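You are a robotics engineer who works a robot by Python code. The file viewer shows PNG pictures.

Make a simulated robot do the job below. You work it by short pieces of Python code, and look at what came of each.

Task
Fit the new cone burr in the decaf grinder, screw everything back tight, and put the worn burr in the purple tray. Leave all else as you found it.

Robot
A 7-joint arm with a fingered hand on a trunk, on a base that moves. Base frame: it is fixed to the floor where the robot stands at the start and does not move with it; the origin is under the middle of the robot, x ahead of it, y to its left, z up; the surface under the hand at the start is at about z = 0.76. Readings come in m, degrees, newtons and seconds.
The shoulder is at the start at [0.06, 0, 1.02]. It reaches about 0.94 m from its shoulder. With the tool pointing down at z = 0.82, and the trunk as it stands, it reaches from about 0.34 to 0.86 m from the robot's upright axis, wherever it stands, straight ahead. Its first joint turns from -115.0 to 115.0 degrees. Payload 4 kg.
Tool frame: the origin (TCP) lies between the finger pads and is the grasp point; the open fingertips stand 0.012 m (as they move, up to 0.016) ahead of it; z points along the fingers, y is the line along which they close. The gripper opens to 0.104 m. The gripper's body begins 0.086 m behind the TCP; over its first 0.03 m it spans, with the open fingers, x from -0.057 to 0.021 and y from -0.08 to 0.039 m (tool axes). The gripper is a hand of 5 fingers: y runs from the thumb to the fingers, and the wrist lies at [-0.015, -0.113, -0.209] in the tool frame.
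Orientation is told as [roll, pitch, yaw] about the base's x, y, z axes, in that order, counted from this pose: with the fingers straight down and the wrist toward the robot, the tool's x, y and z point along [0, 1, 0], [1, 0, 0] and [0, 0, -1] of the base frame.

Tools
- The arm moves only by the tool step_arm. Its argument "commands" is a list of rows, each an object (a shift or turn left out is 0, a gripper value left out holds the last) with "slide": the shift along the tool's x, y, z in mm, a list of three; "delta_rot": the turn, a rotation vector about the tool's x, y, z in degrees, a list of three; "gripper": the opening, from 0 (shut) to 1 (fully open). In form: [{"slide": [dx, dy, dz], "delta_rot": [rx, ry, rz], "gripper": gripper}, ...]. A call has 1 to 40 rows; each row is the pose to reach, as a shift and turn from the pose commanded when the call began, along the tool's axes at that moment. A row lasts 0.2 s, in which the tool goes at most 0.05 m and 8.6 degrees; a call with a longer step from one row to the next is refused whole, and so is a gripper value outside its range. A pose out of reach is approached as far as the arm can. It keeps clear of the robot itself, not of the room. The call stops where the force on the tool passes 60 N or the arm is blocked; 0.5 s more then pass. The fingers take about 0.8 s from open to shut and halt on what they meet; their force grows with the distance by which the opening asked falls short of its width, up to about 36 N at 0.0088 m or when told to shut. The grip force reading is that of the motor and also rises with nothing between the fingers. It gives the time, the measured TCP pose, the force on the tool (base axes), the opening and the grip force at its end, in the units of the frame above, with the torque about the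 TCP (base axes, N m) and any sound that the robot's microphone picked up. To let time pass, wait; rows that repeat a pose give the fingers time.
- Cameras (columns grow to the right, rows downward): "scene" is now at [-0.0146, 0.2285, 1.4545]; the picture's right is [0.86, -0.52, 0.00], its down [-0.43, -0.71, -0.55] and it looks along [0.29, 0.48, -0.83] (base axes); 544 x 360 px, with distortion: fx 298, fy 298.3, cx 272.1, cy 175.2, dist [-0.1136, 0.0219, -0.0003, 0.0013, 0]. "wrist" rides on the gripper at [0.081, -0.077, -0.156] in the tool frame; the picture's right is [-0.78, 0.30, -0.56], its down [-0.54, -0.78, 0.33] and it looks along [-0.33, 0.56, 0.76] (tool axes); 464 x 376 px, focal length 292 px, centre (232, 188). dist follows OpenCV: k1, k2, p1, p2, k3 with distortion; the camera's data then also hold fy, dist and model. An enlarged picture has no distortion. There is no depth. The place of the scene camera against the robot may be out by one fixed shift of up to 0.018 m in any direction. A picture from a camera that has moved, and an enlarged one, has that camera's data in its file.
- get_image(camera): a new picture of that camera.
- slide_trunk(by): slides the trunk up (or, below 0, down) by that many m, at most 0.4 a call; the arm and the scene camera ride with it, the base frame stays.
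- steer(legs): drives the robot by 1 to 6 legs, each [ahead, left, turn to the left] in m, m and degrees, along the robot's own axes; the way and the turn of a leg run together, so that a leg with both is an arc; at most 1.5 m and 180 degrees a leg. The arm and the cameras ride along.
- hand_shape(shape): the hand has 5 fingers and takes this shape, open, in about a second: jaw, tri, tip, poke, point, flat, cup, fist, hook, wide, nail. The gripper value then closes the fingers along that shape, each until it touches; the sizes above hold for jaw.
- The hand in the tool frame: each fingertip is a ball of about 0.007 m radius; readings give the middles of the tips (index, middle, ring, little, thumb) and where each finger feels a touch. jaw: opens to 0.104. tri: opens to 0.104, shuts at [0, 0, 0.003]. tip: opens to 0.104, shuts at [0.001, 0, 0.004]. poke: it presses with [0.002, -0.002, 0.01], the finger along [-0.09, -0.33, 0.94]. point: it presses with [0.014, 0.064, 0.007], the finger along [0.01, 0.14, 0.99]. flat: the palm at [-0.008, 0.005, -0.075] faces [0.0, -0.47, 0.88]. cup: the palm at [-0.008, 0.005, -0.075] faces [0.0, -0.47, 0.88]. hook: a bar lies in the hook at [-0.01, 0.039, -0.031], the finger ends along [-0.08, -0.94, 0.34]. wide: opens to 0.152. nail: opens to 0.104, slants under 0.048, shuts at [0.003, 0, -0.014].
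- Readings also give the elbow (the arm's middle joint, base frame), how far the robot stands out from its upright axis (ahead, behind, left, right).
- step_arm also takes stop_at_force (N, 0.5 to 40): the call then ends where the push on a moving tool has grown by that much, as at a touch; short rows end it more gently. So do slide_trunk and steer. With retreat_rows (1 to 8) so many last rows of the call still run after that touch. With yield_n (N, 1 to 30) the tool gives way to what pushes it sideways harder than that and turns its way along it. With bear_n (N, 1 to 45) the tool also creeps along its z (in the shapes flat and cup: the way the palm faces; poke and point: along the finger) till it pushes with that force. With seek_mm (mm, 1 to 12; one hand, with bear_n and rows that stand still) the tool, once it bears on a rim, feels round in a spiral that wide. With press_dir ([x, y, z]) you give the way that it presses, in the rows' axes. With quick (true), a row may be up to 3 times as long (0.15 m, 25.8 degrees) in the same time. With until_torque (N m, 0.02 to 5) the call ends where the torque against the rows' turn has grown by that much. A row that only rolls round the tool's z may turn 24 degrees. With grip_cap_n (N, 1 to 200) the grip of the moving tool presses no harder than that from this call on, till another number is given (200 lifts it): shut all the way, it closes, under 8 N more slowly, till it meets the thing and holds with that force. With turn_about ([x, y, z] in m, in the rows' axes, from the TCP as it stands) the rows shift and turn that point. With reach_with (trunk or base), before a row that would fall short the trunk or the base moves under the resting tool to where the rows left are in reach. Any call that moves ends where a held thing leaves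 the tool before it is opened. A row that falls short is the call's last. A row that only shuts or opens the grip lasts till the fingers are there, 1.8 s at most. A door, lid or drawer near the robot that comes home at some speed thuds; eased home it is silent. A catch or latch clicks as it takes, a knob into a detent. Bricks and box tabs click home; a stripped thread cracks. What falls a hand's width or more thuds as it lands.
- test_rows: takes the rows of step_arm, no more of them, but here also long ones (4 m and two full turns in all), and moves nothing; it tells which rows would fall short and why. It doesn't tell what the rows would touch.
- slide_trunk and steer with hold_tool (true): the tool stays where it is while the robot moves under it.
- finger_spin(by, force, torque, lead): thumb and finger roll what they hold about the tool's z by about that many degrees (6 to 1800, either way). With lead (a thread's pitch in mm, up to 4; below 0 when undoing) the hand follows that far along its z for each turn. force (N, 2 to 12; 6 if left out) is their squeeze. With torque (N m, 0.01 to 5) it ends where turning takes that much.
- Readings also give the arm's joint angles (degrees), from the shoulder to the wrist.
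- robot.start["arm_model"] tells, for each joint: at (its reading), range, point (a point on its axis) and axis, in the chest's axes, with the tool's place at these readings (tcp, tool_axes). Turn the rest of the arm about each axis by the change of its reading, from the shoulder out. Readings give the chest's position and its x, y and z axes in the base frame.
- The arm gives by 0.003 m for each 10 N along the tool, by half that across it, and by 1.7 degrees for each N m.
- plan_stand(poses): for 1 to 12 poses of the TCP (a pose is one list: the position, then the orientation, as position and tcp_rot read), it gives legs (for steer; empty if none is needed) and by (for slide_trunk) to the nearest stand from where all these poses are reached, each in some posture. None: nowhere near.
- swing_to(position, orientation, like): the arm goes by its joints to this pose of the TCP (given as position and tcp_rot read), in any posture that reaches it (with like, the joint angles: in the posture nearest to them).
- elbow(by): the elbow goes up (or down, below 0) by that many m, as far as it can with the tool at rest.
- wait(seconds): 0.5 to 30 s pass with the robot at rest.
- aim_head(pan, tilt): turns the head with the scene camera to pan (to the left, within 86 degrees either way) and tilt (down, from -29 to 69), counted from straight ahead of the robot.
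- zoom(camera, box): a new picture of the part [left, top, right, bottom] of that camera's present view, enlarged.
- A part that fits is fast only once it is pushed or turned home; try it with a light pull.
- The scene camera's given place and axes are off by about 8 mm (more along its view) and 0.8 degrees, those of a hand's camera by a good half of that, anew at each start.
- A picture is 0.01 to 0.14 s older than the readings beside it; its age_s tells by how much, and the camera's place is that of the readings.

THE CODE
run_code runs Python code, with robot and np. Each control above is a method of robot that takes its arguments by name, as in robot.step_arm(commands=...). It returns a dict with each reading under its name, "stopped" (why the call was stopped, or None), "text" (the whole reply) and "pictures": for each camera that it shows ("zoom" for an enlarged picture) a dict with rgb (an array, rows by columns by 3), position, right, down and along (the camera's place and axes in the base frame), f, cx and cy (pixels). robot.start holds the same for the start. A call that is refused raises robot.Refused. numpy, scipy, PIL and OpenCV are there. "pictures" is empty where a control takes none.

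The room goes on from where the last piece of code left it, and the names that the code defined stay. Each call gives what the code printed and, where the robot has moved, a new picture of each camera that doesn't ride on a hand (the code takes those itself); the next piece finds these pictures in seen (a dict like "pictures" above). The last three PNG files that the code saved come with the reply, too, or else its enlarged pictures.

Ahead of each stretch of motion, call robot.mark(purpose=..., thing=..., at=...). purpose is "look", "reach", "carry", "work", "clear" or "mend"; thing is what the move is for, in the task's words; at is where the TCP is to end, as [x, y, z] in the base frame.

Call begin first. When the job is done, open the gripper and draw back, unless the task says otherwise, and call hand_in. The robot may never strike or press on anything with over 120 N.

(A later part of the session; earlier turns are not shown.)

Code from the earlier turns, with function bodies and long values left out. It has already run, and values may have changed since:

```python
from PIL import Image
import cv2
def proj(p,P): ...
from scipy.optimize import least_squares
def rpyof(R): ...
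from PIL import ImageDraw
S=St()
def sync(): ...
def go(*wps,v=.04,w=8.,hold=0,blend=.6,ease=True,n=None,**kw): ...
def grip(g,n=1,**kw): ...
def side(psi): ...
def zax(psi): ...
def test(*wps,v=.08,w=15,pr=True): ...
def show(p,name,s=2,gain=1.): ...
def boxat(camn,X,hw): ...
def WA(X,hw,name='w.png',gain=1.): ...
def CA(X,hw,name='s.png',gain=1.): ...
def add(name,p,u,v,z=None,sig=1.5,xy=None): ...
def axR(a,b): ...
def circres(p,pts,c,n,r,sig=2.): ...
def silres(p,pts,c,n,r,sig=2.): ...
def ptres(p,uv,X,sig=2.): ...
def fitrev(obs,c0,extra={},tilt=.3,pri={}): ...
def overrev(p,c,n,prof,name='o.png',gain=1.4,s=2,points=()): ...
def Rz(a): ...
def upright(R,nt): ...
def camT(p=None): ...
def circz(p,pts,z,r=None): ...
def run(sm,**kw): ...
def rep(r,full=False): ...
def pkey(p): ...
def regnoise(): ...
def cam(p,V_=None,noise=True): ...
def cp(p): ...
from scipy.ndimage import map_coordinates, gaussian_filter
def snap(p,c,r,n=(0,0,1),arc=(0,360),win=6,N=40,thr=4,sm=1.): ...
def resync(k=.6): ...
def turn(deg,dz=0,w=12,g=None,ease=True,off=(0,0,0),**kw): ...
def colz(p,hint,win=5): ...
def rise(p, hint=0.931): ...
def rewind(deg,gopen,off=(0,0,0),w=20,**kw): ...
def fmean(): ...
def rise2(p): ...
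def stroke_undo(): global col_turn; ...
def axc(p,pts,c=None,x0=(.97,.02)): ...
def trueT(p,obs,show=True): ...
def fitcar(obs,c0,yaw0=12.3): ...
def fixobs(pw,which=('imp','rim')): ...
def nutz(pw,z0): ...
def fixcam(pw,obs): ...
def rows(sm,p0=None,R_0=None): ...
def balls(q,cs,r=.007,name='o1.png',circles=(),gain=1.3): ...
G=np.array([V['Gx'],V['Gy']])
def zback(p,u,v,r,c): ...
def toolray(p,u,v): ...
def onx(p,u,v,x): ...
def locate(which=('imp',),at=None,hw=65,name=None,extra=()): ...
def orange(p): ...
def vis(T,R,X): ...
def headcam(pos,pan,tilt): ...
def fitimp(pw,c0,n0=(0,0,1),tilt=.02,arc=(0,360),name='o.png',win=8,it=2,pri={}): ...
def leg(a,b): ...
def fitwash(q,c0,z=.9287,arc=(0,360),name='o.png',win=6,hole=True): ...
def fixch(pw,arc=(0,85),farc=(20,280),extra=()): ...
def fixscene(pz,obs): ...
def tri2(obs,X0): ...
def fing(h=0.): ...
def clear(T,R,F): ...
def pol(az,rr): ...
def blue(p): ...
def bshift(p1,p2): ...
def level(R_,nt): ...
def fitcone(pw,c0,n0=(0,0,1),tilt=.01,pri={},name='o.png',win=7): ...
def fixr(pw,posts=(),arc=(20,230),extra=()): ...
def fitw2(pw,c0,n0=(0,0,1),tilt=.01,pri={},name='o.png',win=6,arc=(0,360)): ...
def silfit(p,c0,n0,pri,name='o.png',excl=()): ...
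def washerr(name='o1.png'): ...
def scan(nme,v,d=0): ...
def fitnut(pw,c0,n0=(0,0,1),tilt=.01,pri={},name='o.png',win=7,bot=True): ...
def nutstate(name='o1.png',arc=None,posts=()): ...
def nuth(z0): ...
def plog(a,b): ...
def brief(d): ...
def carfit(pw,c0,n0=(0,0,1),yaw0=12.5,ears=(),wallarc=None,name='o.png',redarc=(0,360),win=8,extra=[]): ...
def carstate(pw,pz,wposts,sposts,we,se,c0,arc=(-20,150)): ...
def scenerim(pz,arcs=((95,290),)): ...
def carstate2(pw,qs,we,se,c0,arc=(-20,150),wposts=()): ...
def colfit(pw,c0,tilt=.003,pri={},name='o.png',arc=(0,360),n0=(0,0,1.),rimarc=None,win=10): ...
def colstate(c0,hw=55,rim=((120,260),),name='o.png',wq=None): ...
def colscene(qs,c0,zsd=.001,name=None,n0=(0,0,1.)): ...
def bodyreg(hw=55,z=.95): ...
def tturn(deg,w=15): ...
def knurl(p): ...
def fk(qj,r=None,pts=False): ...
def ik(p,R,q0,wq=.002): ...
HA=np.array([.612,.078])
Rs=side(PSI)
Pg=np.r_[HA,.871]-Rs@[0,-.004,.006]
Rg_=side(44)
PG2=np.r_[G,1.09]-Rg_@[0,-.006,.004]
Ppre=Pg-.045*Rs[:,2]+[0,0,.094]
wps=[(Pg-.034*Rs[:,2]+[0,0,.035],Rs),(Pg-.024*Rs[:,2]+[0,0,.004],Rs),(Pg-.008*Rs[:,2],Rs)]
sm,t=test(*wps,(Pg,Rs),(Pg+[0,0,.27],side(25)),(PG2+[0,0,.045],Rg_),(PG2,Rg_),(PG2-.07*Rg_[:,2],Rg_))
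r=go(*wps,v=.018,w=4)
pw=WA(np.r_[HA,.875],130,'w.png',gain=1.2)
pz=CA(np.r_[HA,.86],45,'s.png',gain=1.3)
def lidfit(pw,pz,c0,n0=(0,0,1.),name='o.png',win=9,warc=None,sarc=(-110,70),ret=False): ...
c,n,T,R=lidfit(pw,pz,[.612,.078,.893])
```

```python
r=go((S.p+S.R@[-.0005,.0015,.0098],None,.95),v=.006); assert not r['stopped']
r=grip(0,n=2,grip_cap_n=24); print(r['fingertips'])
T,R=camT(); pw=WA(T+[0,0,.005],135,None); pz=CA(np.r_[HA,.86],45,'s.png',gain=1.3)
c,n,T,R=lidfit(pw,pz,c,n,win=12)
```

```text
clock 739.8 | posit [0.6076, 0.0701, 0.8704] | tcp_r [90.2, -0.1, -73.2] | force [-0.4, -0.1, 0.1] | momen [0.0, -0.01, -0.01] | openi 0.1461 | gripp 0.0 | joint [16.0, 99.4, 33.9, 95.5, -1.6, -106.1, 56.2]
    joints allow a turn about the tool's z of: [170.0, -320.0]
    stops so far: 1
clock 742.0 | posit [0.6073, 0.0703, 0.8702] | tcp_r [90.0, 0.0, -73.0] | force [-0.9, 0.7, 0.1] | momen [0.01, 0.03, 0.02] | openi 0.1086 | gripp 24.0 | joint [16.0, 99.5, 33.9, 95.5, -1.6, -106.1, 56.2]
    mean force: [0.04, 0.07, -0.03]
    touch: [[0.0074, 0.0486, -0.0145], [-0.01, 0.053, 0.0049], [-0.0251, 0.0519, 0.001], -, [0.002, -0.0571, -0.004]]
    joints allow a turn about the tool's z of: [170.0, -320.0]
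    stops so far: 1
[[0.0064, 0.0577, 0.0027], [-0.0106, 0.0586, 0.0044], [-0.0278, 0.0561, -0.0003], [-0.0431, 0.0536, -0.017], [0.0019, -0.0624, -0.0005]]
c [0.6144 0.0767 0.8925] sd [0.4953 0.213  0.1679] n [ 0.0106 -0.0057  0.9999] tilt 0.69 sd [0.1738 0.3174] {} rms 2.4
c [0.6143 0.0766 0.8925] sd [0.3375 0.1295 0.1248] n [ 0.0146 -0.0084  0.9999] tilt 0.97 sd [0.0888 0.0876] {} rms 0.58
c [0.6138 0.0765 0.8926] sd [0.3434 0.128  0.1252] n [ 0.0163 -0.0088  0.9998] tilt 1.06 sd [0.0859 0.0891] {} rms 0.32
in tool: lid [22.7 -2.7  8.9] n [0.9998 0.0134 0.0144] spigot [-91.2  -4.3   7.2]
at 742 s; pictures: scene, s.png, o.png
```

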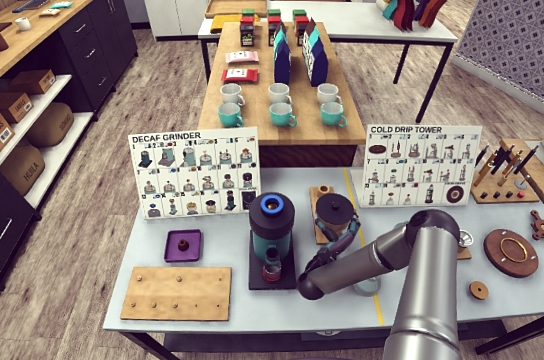

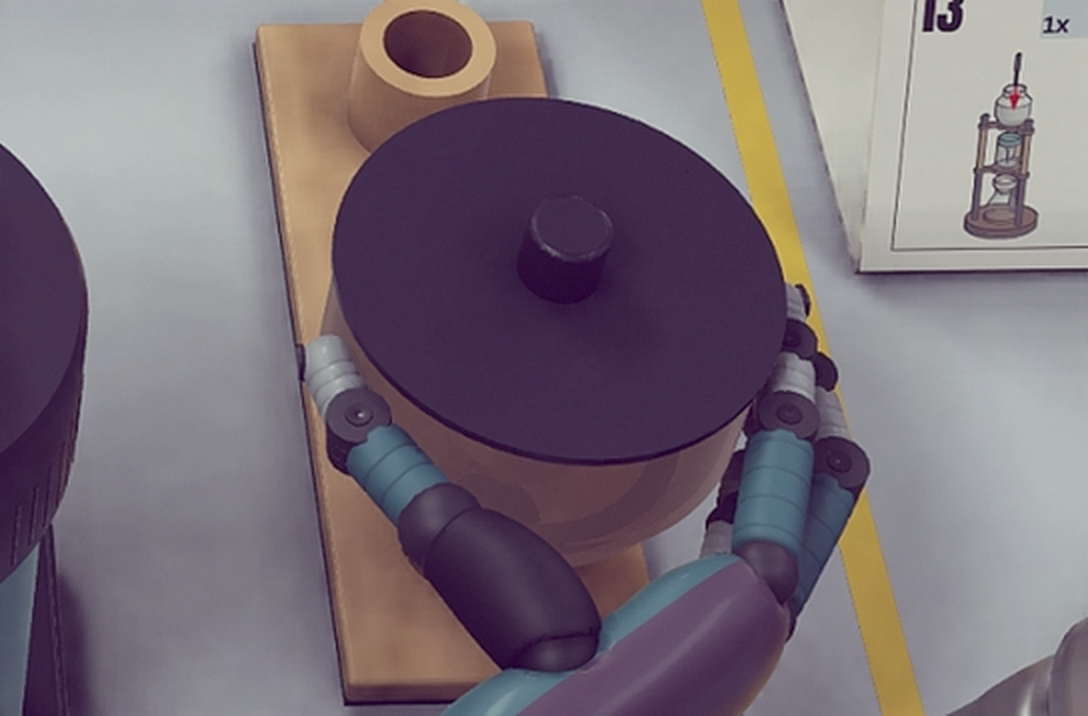

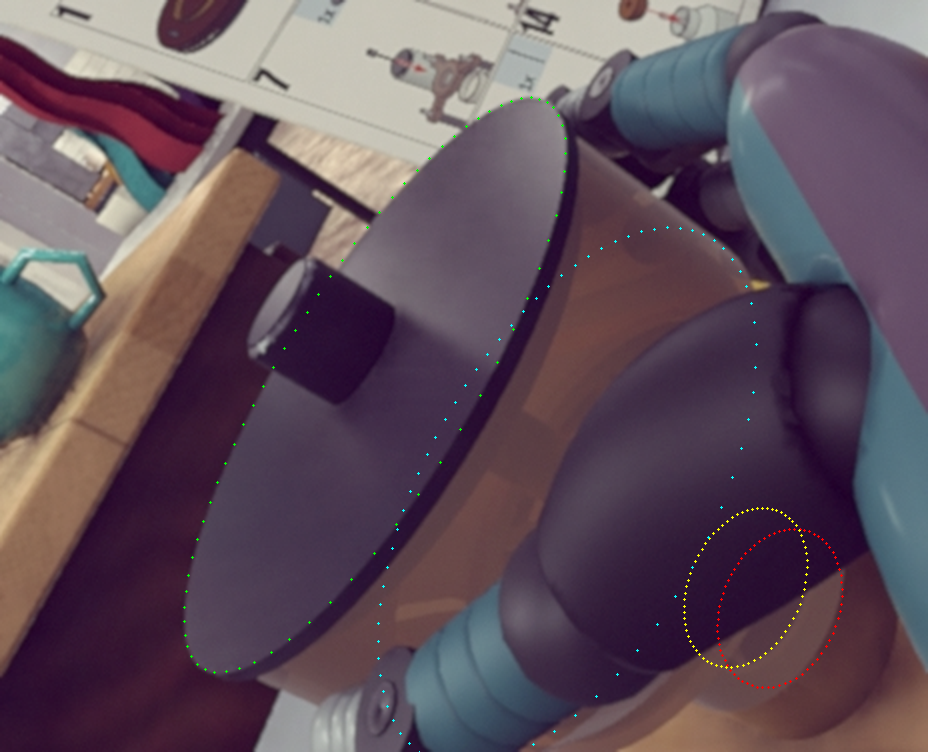

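```python
robot.mark(purpose='carry',thing='hopper',at=[.507,.247,1.09])
r=go((S.p+[0,0,.04],),v=.01); print(r['fingertips'])
T0,R0_=camT(); pw=WA(T0+[0,0,.005],135,None); pz=CA(np.r_[HA,.90],45,None)
c,n,T,R=lidfit(pw,pz,T0+R0_@R.T@(c-T),R0_@R.T@n,win=12)
pw2=WA(c-.1*n,60,'w.png',gain=1.3)
```

```text
clock 743.6 | posit [0.6074, 0.071, 0.912] | tcp_r [90.2, -0.1, -73.2] | force [-0.8, 0.0, -2.1] | momen [0.02, 0.02, 0.03] | openi 0.1002 | gripp 24.6 | joint [17.6, 94.0, 35.9, 101.8, 0.0, -107.0, 54.2]
    touch: [[0.0067, 0.0517, -0.016], [-0.0109, 0.0569, 0.0039], [-0.0258, 0.0552, 0.0002], -, [0.001, -0.0522, -0.0107]]
    joints allow a turn about the tool's z of: [200.0, -320.0]
    stops so far: 1
[[0.0063, 0.0604, 0.0008], [-0.0105, 0.0611, 0.0029], [-0.0291, 0.059, 0.0001], [-0.0431, 0.0536, -0.017], [0.0009, -0.0601, 0.0004]]
c [0.6139 0.0716 0.9346] sd [0.5471 0.2855 0.3471] n [-0.029  -0.0188  0.9994] tilt 1.98 sd [0.249  0.4839] {} rms 2.04
c [0.6141 0.0717 0.9343] sd [0.379  0.1873 0.1463] n [-0.0266 -0.01    0.9996] tilt 1.63 sd [0.1445 0.1032] {} rms 1.09
c [0.6141 0.0718 0.9343] sd [0.4545 0.1773 0.17  ] n [-0.0259 -0.0064  0.9996] tilt 1.53 sd [0.1306 0.1173] {} rms 0.49
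in tool: lid [22.6  0.3  8.1] n [ 0.9997  0.     -0.0261] spigot [-91.4   0.3  11.1]
at 744 s; pictures: scene, o.png, w.png
```

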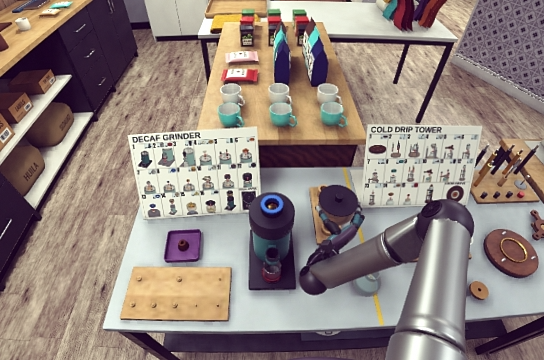

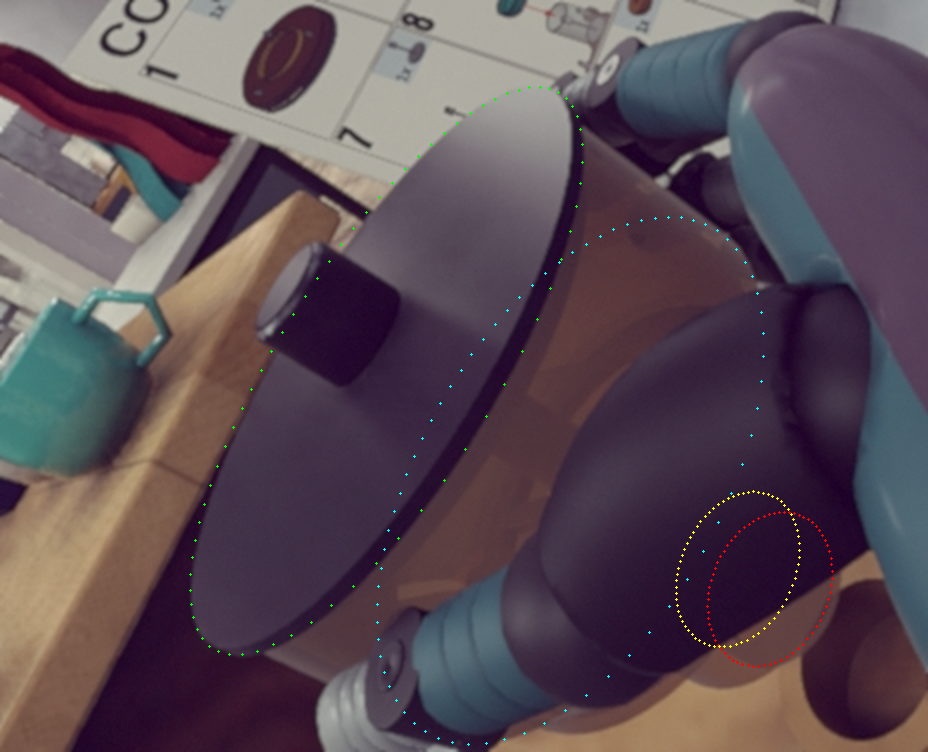

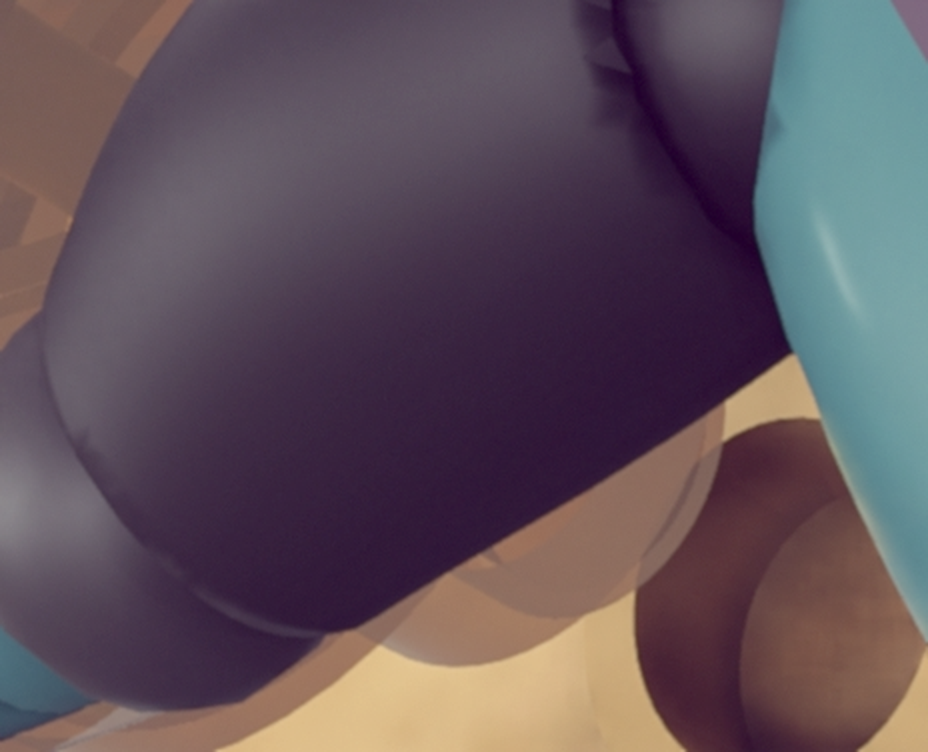

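```python
cH=np.array([.0226,.0,.008]); resync(.7)
Rg_=side(44); PG2=np.r_[G,1.1115]-Rg_@cH
wps=[((.600,.078,1.06),side(20)),((.575,.125,1.128),side(28)),((.52,.22,1.134),side(41)),(PG2+[0,0,.032],Rg_)]
sm,t=test(*wps,(PG2,Rg_),(PG2-.07*Rg_[:,2],Rg_)); assert 'every row' in t
r=go(*wps,v=.028,w=5); assert not r['stopped'] and 'out of reach' not in r['text']
print(r['fingertips'],r['elbow'])
T0,R0_=camT(); print(T0,rpyof(R0_),S.p)
pw=WA(T0+[0,0,-.02],150,'w.png',gain=1.2); pz=CA(np.r_[G,1.08],50,'s.png',gain=1.3); pw2=WA(np.r_[G,1.02],60,'o.png',gain=1.3)
```

```text
resync d(mm) [-2.7747 -1.1421  1.3484] rot [-0.05 -0.14 -0.17]
7 every row is in reach

clock 747.4 | posit [0.5049, 0.2486, 1.1215] | tcp_r [89.7, -0.1, -46.3] | force [0.0, -0.4, -2.4] | momen [-0.03, 0.03, -0.02] | openi 0.0999 | gripp 24.4 | joint [11.8, 66.5, 56.7, 131.2, 8.8, -102.7, 41.1]
    touch: [[0.0077, 0.0523, -0.0138], [-0.0109, 0.0574, 0.005], [-0.0257, 0.0556, 0.0012], -, [0.0013, -0.0525, -0.0083]]
    joints allow a turn about the tool's z of: [140.0, -330.0]
    stops so far: 1
[[0.0063, 0.0604, 0.0008], [-0.0115, 0.0612, 0.0041], [-0.0291, 0.059, 0.0001], [-0.0431, 0.0536, -0.017], [0.0009, -0.0601, 0.0004]] [0.38, -0.061, 1.3318]
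[0.5047 0.2482 1.121 ] [ 89.6406   0.1371 -46.2803] [0.5032 0.2486 1.1209]
at 747 s; pictures: scene, w.png, s.png, o.png
```

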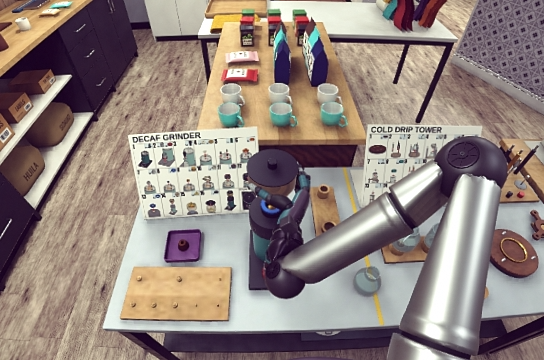

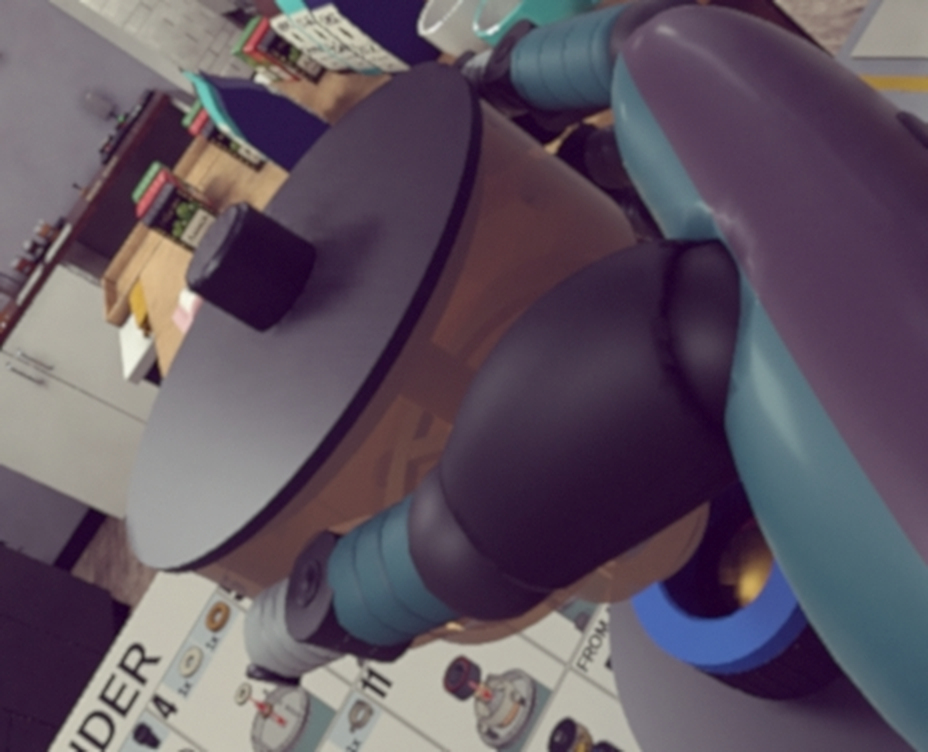

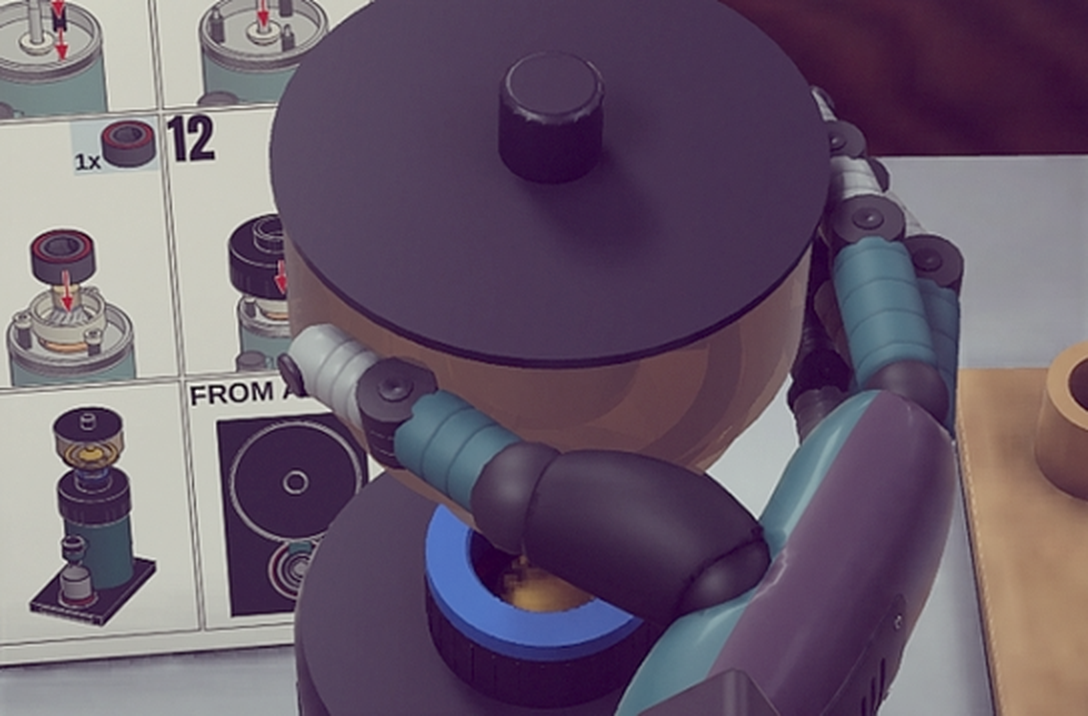

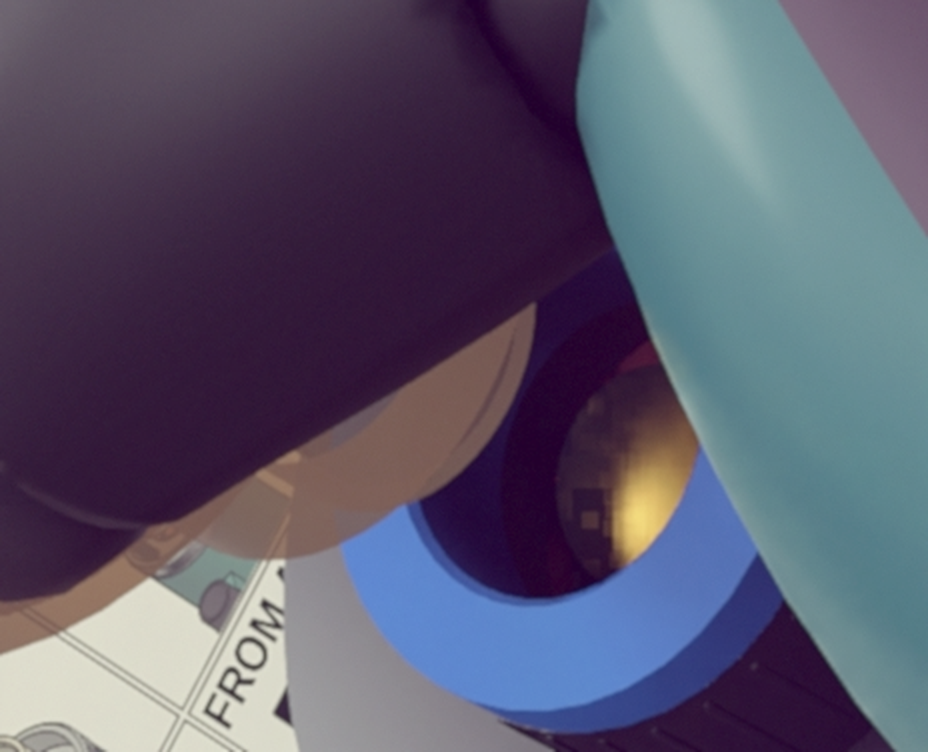

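```python
def band(p,c,n,arc,N=24,r_=.0588):
    q=cp(p); g=gaussian_filter(cv2.cvtColor(np.asarray(p['rgb']),cv2.COLOR_RGB2GRAY).astype(float),.6)
    e1=np.cross([0,1,0],n); e1/=np.linalg.norm(e1); e2=np.cross(n,e1); top=[];bot=[]; h=np.arange(.005,-.008,-.0001)
    for t in np.radians(np.linspace(*arc,N)):
        uv=proj(q,c+r_*(np.cos(t)*e1+np.sin(t)*e2)+h[:,None]*n)
        if uv.min()<2 or uv[:,0].max()>g.shape[1]-3 or uv[:,1].max()>g.shape[0]-3: continue
        pr=map_coordinates(g,[uv[:,1],uv[:,0]],order=1); i=pr.argmin()
        if i<22 or i>len(h)-23: continue
        a,b=pr[i-22],pr[i+22]
        if a-pr[i]>6:
            j=i
            while pr[j]<(a+pr[i])/2: j-=1
            top.append((uv[j]+uv[j+1])/2)
        if b-pr[i]>6:
            j=i
            while pr[j]<(b+pr[i])/2: j+=1
            bot.append((uv[j]+uv[j-1])/2)
    return (np.array(top)+.5)*2-.5,(np.array(bot)+.5)*2-.5
def regseal(p,arcs,arcs_in=(),sd=.002):
    q={k:v for k,v in p.items() if not k.startswith('_')}; q['nonoise']=True; b=np.array(p['position']); x0=np.zeros(3); c_=np.r_[G,1.008]; z_=np.array([0,0,1.])
    for w in (9,3):
        pts=np.vstack([snap(q,c_,.0289,arc=a,win=w,N=24,thr=8) for a in arcs]); pin=[snap(q,c_,.0191,arc=a,win=w,N=12,thr=8) for a in arcs_in]
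        def f(x):
            q['position']=b+x; return np.concatenate([x/sd,circres(q,pts,c_,z_,.0289,2)]+[circres(q,a,c_,z_,.0191,3) for a in pin])
        s=least_squares(f,x0,x_scale=.001,loss='soft_l1'); x0=s.x; f(x0)
    print('cam shift',x0*1000,np.sqrt(np.mean(s.fun**2)).round(2)); return q,x0
azw=np.degrees(np.arctan2(*(np.array(pw2['position'])[:2]-G)[::-1])); print(azw)
qw2,xw=regseal(pw2,[(azw-130,azw-15)],[(azw-70,azw+0)],sd=.001)
qs,xs=regseal(pz,[(80,215)],[(95,190)],sd=.001)
overrev(qw2,np.r_[G,1.008],np.array([0,0,1.]),[(0,.0289),(0,.0191)],name='w.png'); overrev(qs,np.r_[G,1.008],np.array([0,0,1.]),[(0,.0289),(0,.0191)],name='s.png')
print(np.array(pw['position'])-np.array(pw2['position']))
```

```text
-161.3242231403948
cam shift [-0.4135  1.0727 -0.603 ] 0.38
cam shift [-0.4976 -0.143  -0.4141] 0.28
[0. 0. 0.]
at 747 s; pictures: w.png, s.png
```

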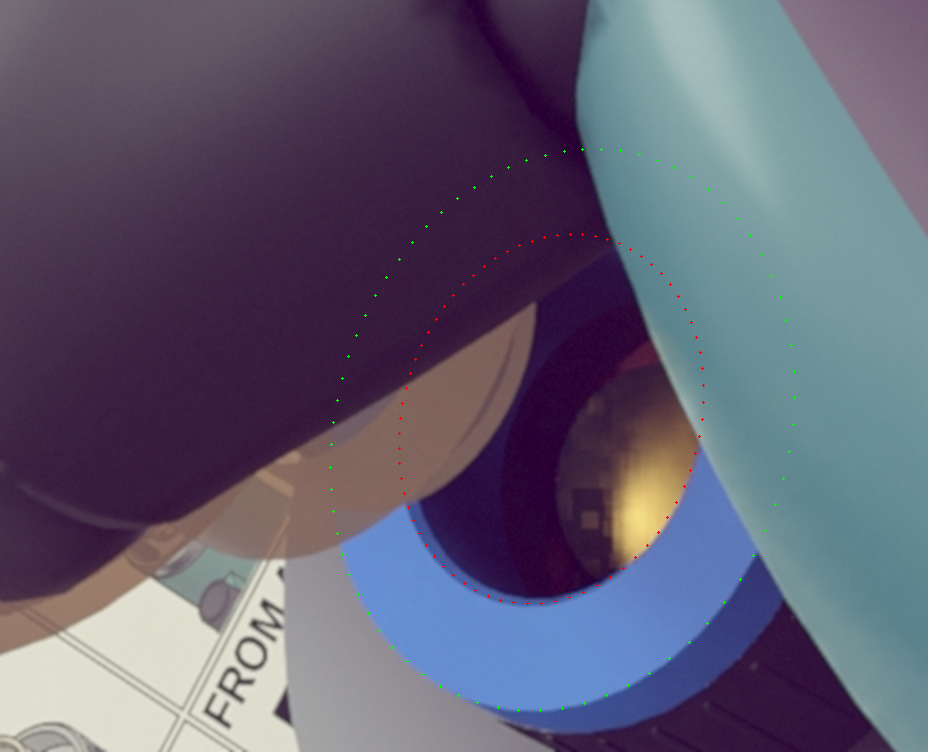

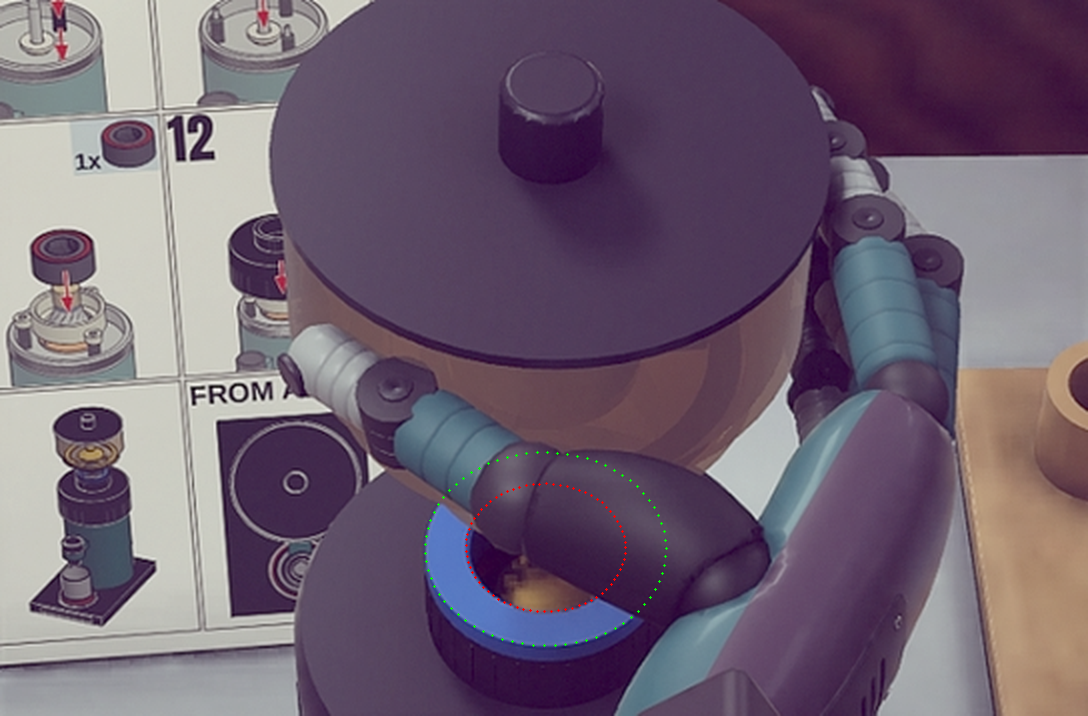

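```python
def shifted(p,x):
    q={k:v for k,v in p.items() if not k.startswith('_')}; q['nonoise']=True; q['position']=np.array(p['position'])+x; return q
def hopfit(qw,qs,c0,n0=(0,0,1.),extra=[],ex={},pri={}):
    c=np.array(c0,float); n=np.array(n0,float); az=np.degrees(np.arctan2(*(np.array(qw['position'])[:2]-c[:2])[::-1]))
    for w in (8,4,2):
        tw,bw=band(qw,c,n,(az-55,az+65)); ts,bs=band(qs,c,n,(135,245))
        obs=[('c',qw,snap(qw,c,.0588,n=n,win=w,N=40,arc=(az+85,az+275)),0,.0588,3),('c',qw,tw,0,.0588),('c',qw,bw,'t',.0588),
             ('c',qs,ts,0,.0588),('c',qs,bs,'t',.0588),('c',qs,snap(qs,c,.0588,n=n,win=w,N=30,arc=(-75,95)),0,.0588,3)]+extra
        c,n,e=fitrev([o for o in obs if len(o[2])],c,dict(t=-.0025,**ex),tilt=.1,pri=pri)
    print('spigot - seal (mm)',((c-.114*n-np.r_[G,1.008])*1000).round(1)); return c,n,e
qw=shifted(pw,xw); pz2=CA(np.r_[G,1.13],52,None); qs2=shifted(pz2,xs)
c,n,e=hopfit(qw,qs2,T0+R0_@cH)
sh=[(185,525),(230,551),(280,559),(340,541),(385,520),(447,470),(480,424),(505,368),(517,325)]; sp=[(425,498),(460,477),(500,426),(524,372),(535,312)]
c2,n2,e2=hopfit(qw,qs2,c,n,extra=[('c',qw2,np.array(sh,float),'hs','rs',3),('c',qw2,np.array(sp,float),'hp','rp',3)],ex=dict(hs=-.103,rs=.0245,hp=-.114,rp=.018),pri=dict(hs=(-.1035,.0005),hp=(-.114,.002),rp=(.018,.0005)))
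overrev(qw,c2,n2,[(0,.0588),(e2['t'],.0588)],name='w.png'); overrev(qw2,c2,n2,[(e2['hs'],e2['rs']),(e2['hp'],e2['rp'])],name='o.png'); overrev(qs2,c2,n2,[(0,.0588),(e2['t'],.0588),(.0187,.0105)],name='s.png')
```

```text
c [0.5114 0.2548 1.1439] sd [0.1512 0.1086 0.1217] n [ 0.0036 -0.0042  1.    ] tilt 0.32 sd [0.1105 0.0958] {'t': -0.0027} rms 1.17
c [0.5115 0.255  1.1437] sd [0.1498 0.1037 0.1167] n [ 0.0057 -0.0058  1.    ] tilt 0.47 sd [0.1059 0.0905] {'t': -0.0027} rms 0.56
c [0.5115 0.255  1.1436] sd [0.1494 0.1029 0.1168] n [ 0.0076 -0.0058  1.    ] tilt 0.55 sd [0.1048 0.0903] {'t': -0.0027} rms 0.47
spigot - seal (mm) [ 1.7  1.5 21.6]
c [0.5115 0.255  1.1438] sd [0.1483 0.0966 0.1173] n [ 0.0053 -0.0062  1.    ] tilt 0.47 sd [0.0871 0.0893] {'t': -0.0027, 'hs': -0.1037, 'rs': 0.0267, 'hp': -0.1151, 'rp': 0.0181} rms 0.88
c [0.5114 0.255  1.1437] sd [0.1476 0.0933 0.1136] n [ 0.0061 -0.0067  1.    ] tilt 0.52 sd [0.0852 0.086 ] {'t': -0.0027, 'hs': -0.1037, 'rs': 0.0266, 'hp': -0.115, 'rp': 0.0181} rms 0.56
c [0.5115 0.2551 1.1436] sd [0.1476 0.0925 0.1143] n [ 0.0078 -0.0066  0.9999] tilt 0.59 sd [0.0847 0.0863] {'t': -0.0027, 'hs': -0.1037, 'rs': 0.0265, 'hp': -0.1148, 'rp': 0.0181} rms 0.42
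spigot - seal (mm) [ 1.6  1.7 21.6]
at 747 s; pictures: w.png, o.png, s.png
```

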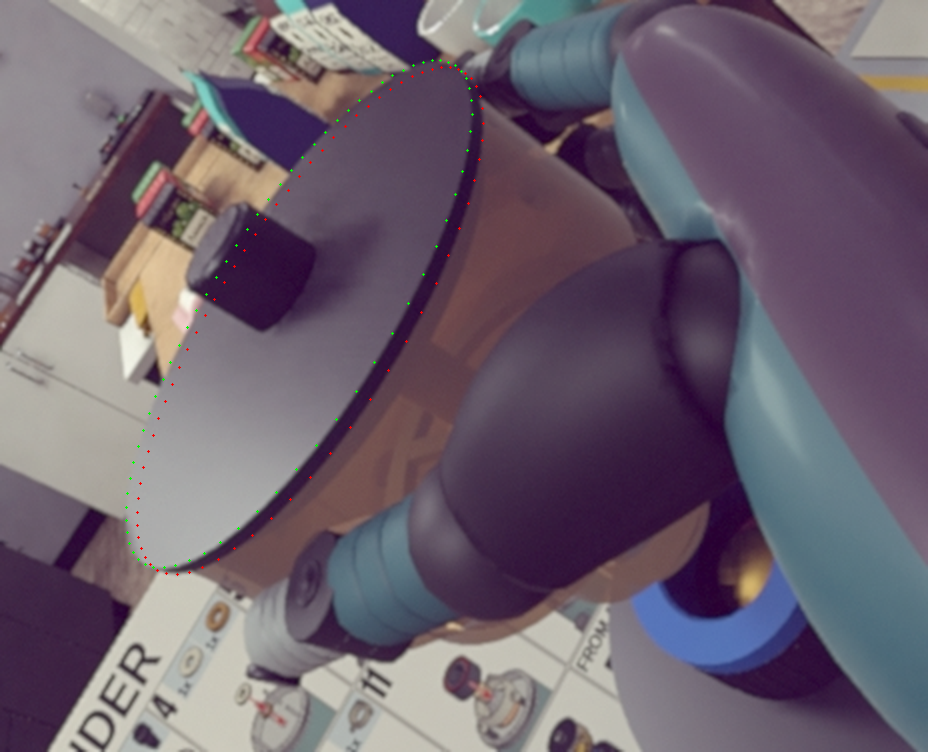

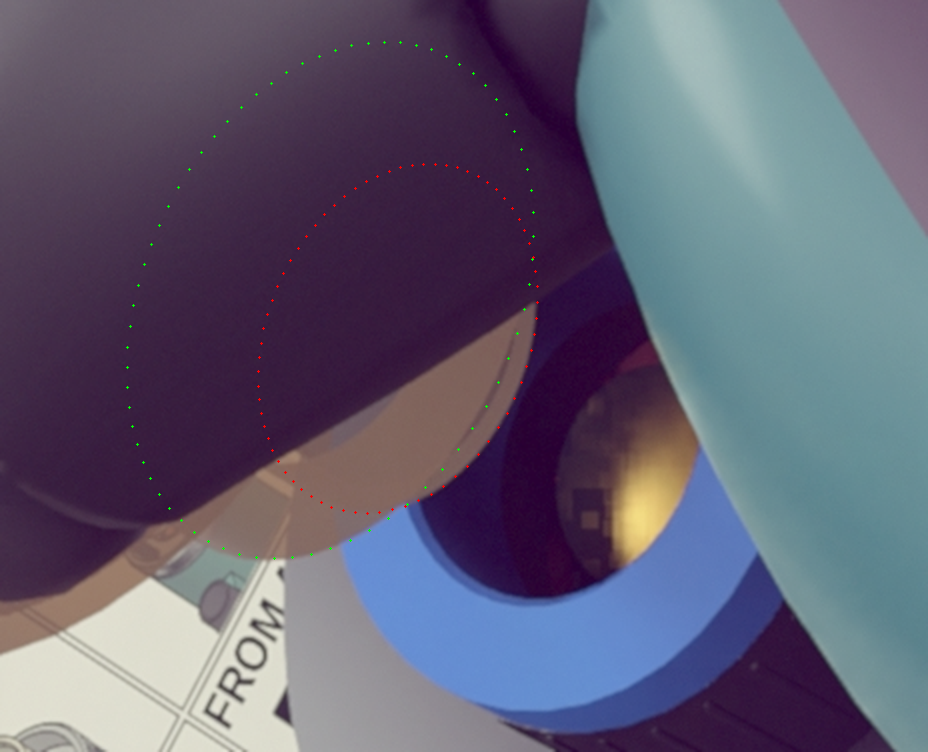

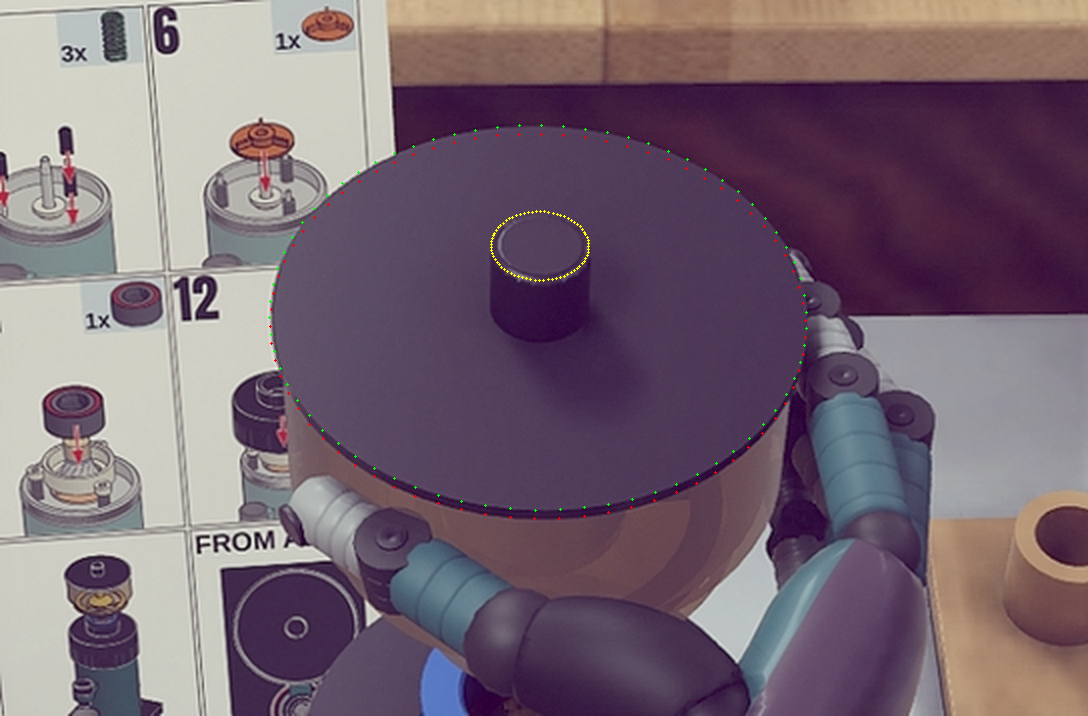

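```python
Tt,Rt_=camT(pw); Tt=Tt+xw; cHt=Rt_.T@(c2-Tt); nHt=Rt_.T@n2; print(cHt,nHt)
p1=S.p+[-.0013,-.0014,0]
r=go((p1-[0,0,.007],),(p1-[0,0,.017],),v=.006); assert not r['stopped']
def hopstate():
    T0,R0_=camT(); pw=WA(T0+[0,0,-.02],150,None); pw2=WA(np.r_[G,1.012],55,None); pz=CA(np.r_[G,1.075],62,None)
    qw2,xw=regseal(pw2,[(azw-105,azw-15)],[(azw-50,azw+0)],sd=.001); qs,xs=regseal(pz,[(115,200)],sd=.001)
    qw=shifted(pw,xw); c,n,e=hopfit(qw,qs,T0+xw+R0_@cHt,R0_@nHt)
    overrev(qw2,c,n,[(-.1037,.0265),(-.1148,.0181)],name='o.png',points=[]); 
    im=Image.open('o.png'); d=ImageDraw.Draw(im); t=np.linspace(0,2*np.pi,72)
    for r_ in (.0191,.0289):
        for u,v in (proj(cp(qw2),np.c_[G[0]+r_*np.cos(t),G[1]+r_*np.sin(t),0*t+1.008])+.5)*2-.5: d.ellipse([u-1,v-1,u+1,v+1],fill='yellow')
    im.save('o.png'); overrev(qs,c,n,[(0,.0588)],name='s.png'); return c,n
c,n=hopstate()
```

```text
[0.0232 0.0007 0.009 ] [ 1.      0.0078 -0.0052]
clock 748.9 | posit [0.5035, 0.2477, 1.1043] | tcp_r [89.7, -0.1, -46.3] | force [0.3, -0.1, -2.8] | momen [0.02, 0.02, 0.01] | openi 0.0999 | gripp 24.0 | joint [10.5, 68.8, 54.0, 130.6, 6.6, -104.3, 42.3]
    touch: [[0.0073, 0.052, -0.0141], [-0.0111, 0.0572, 0.005], [-0.0248, 0.0544, 0.0006], -, [0.0006, -0.0532, -0.0085]]
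    joints allow a turn about the tool's z of: [140.0, -330.0]
    stops so far: 1
cam shift [ 0.0167 -0.1155 -0.2481] 0.44
cam shift [-0.5638 -0.4399 -0.4617] 0.26
c [0.5096 0.2535 1.1273] sd [0.165  0.1169 0.1217] n [ 0.0025 -0.0063  1.    ] tilt 0.39 sd [0.1118 0.0985] {'t': -0.0027} rms 0.84
c [0.5096 0.2536 1.1273] sd [0.1647 0.1163 0.1183] n [ 0.0027 -0.006   1.    ] tilt 0.38 sd [0.11   0.0958] {'t': -0.0027} rms 0.51
c [0.5097 0.2536 1.1271] sd [0.1651 0.1218 0.1216] n [ 0.0052 -0.005   1.    ] tilt 0.41 sd [0.1132 0.0971] {'t': -0.0027} rms 0.28
spigot - seal (mm) [ 0.1 -0.   5.1]
at 749 s; pictures: scene, o.png, s.png
```

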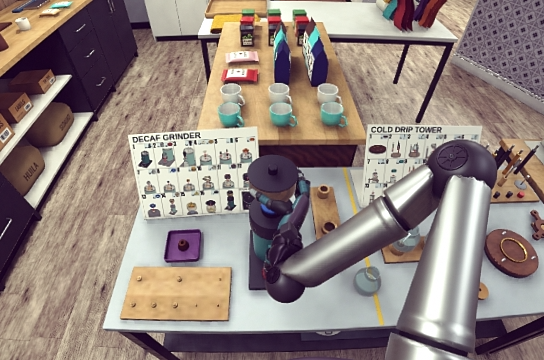

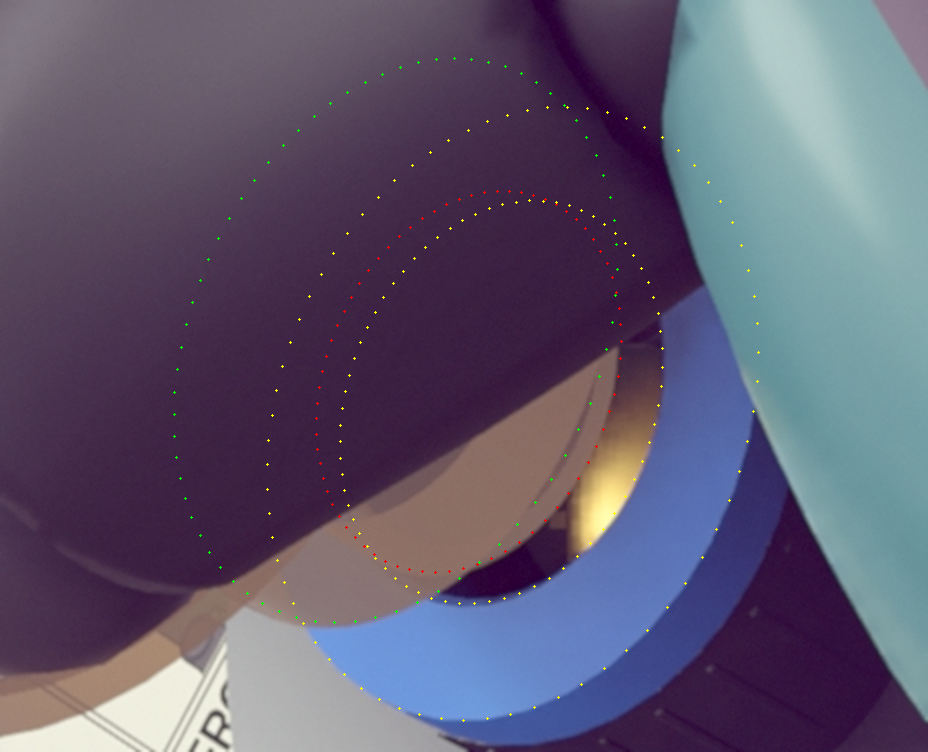

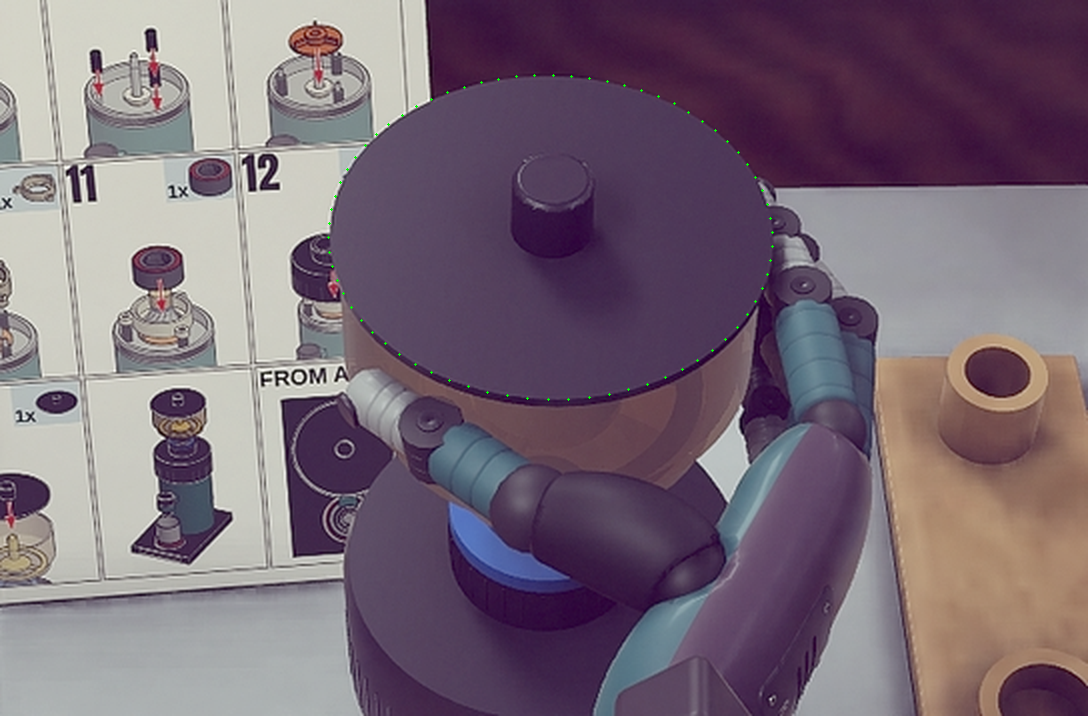

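```python
p1=S.p.copy()
r=run([(p1-[0,0,dz],S.R,0) for dz in (.003,.005,.007,.010,.013,.015,.0165,.018)],stop_at_force=6); print(r['stopped'])
T0,R0_=camT(); pw=WA(T0+[0,0,-.02],150,'w.png',gain=1.2); pz=CA(np.r_[G,1.06],62,'s.png',gain=1.3); pw2=WA(np.r_[G,1.008],55,'o.png',gain=1.3)
c,n,e=hopfit(pw,shifted(pz,xs),T0+R0_@cHt,R0_@nHt)
```

```text
clock 750.4 | posit [0.5037, 0.2465, 1.0994] | tcp_r [89.7, -0.1, -46.3] | force [-0.1, -0.5, -1.3] | momen [-0.02, 0.02, 0.0] | openi 0.0998 | gripp 24.2 | joint [10.2, 69.6, 53.0, 130.3, 5.9, -104.7, 42.6]
    touch: [[0.0079, 0.0526, -0.0142], [-0.0094, 0.0569, 0.0045], [-0.0249, 0.0554, 0.0021], -, [0.002, -0.0534, -0.009]]
    joints allow a turn about the tool's z of: [150.0, -330.0]
    stops so far: 1
    stopped in row 5: the force on the tool changed by as much as was asked; the commanded pose now lies on the row's line, as far along as the tool got
stopped in row 5: the force on the tool changed by as much as was asked; the commanded pose now lies on the row's line, as far along as the tool got
c [0.5086 0.253  1.1224] sd [0.164 0.121 0.121] n [ 0.0069 -0.0063  1.    ] tilt 0.53 sd [0.1121 0.1003] {'t': -0.0026} rms 0.8
c [0.5086 0.2531 1.1224] sd [0.1631 0.1186 0.1201] n [ 0.0077 -0.0064  0.9999] tilt 0.57 sd [0.11   0.0994] {'t': -0.0026} rms 0.62
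c [0.5087 0.2531 1.1221] sd [0.1624 0.1255 0.1251] n [ 0.0117 -0.0064  0.9999] tilt 0.76 sd [0.1128 0.1034] {'t': -0.0026} rms 0.36
spigot - seal (mm) [-1.7 -0.3  0.1]
at 750 s; pictures: scene, w.png, s.png, o.png
```

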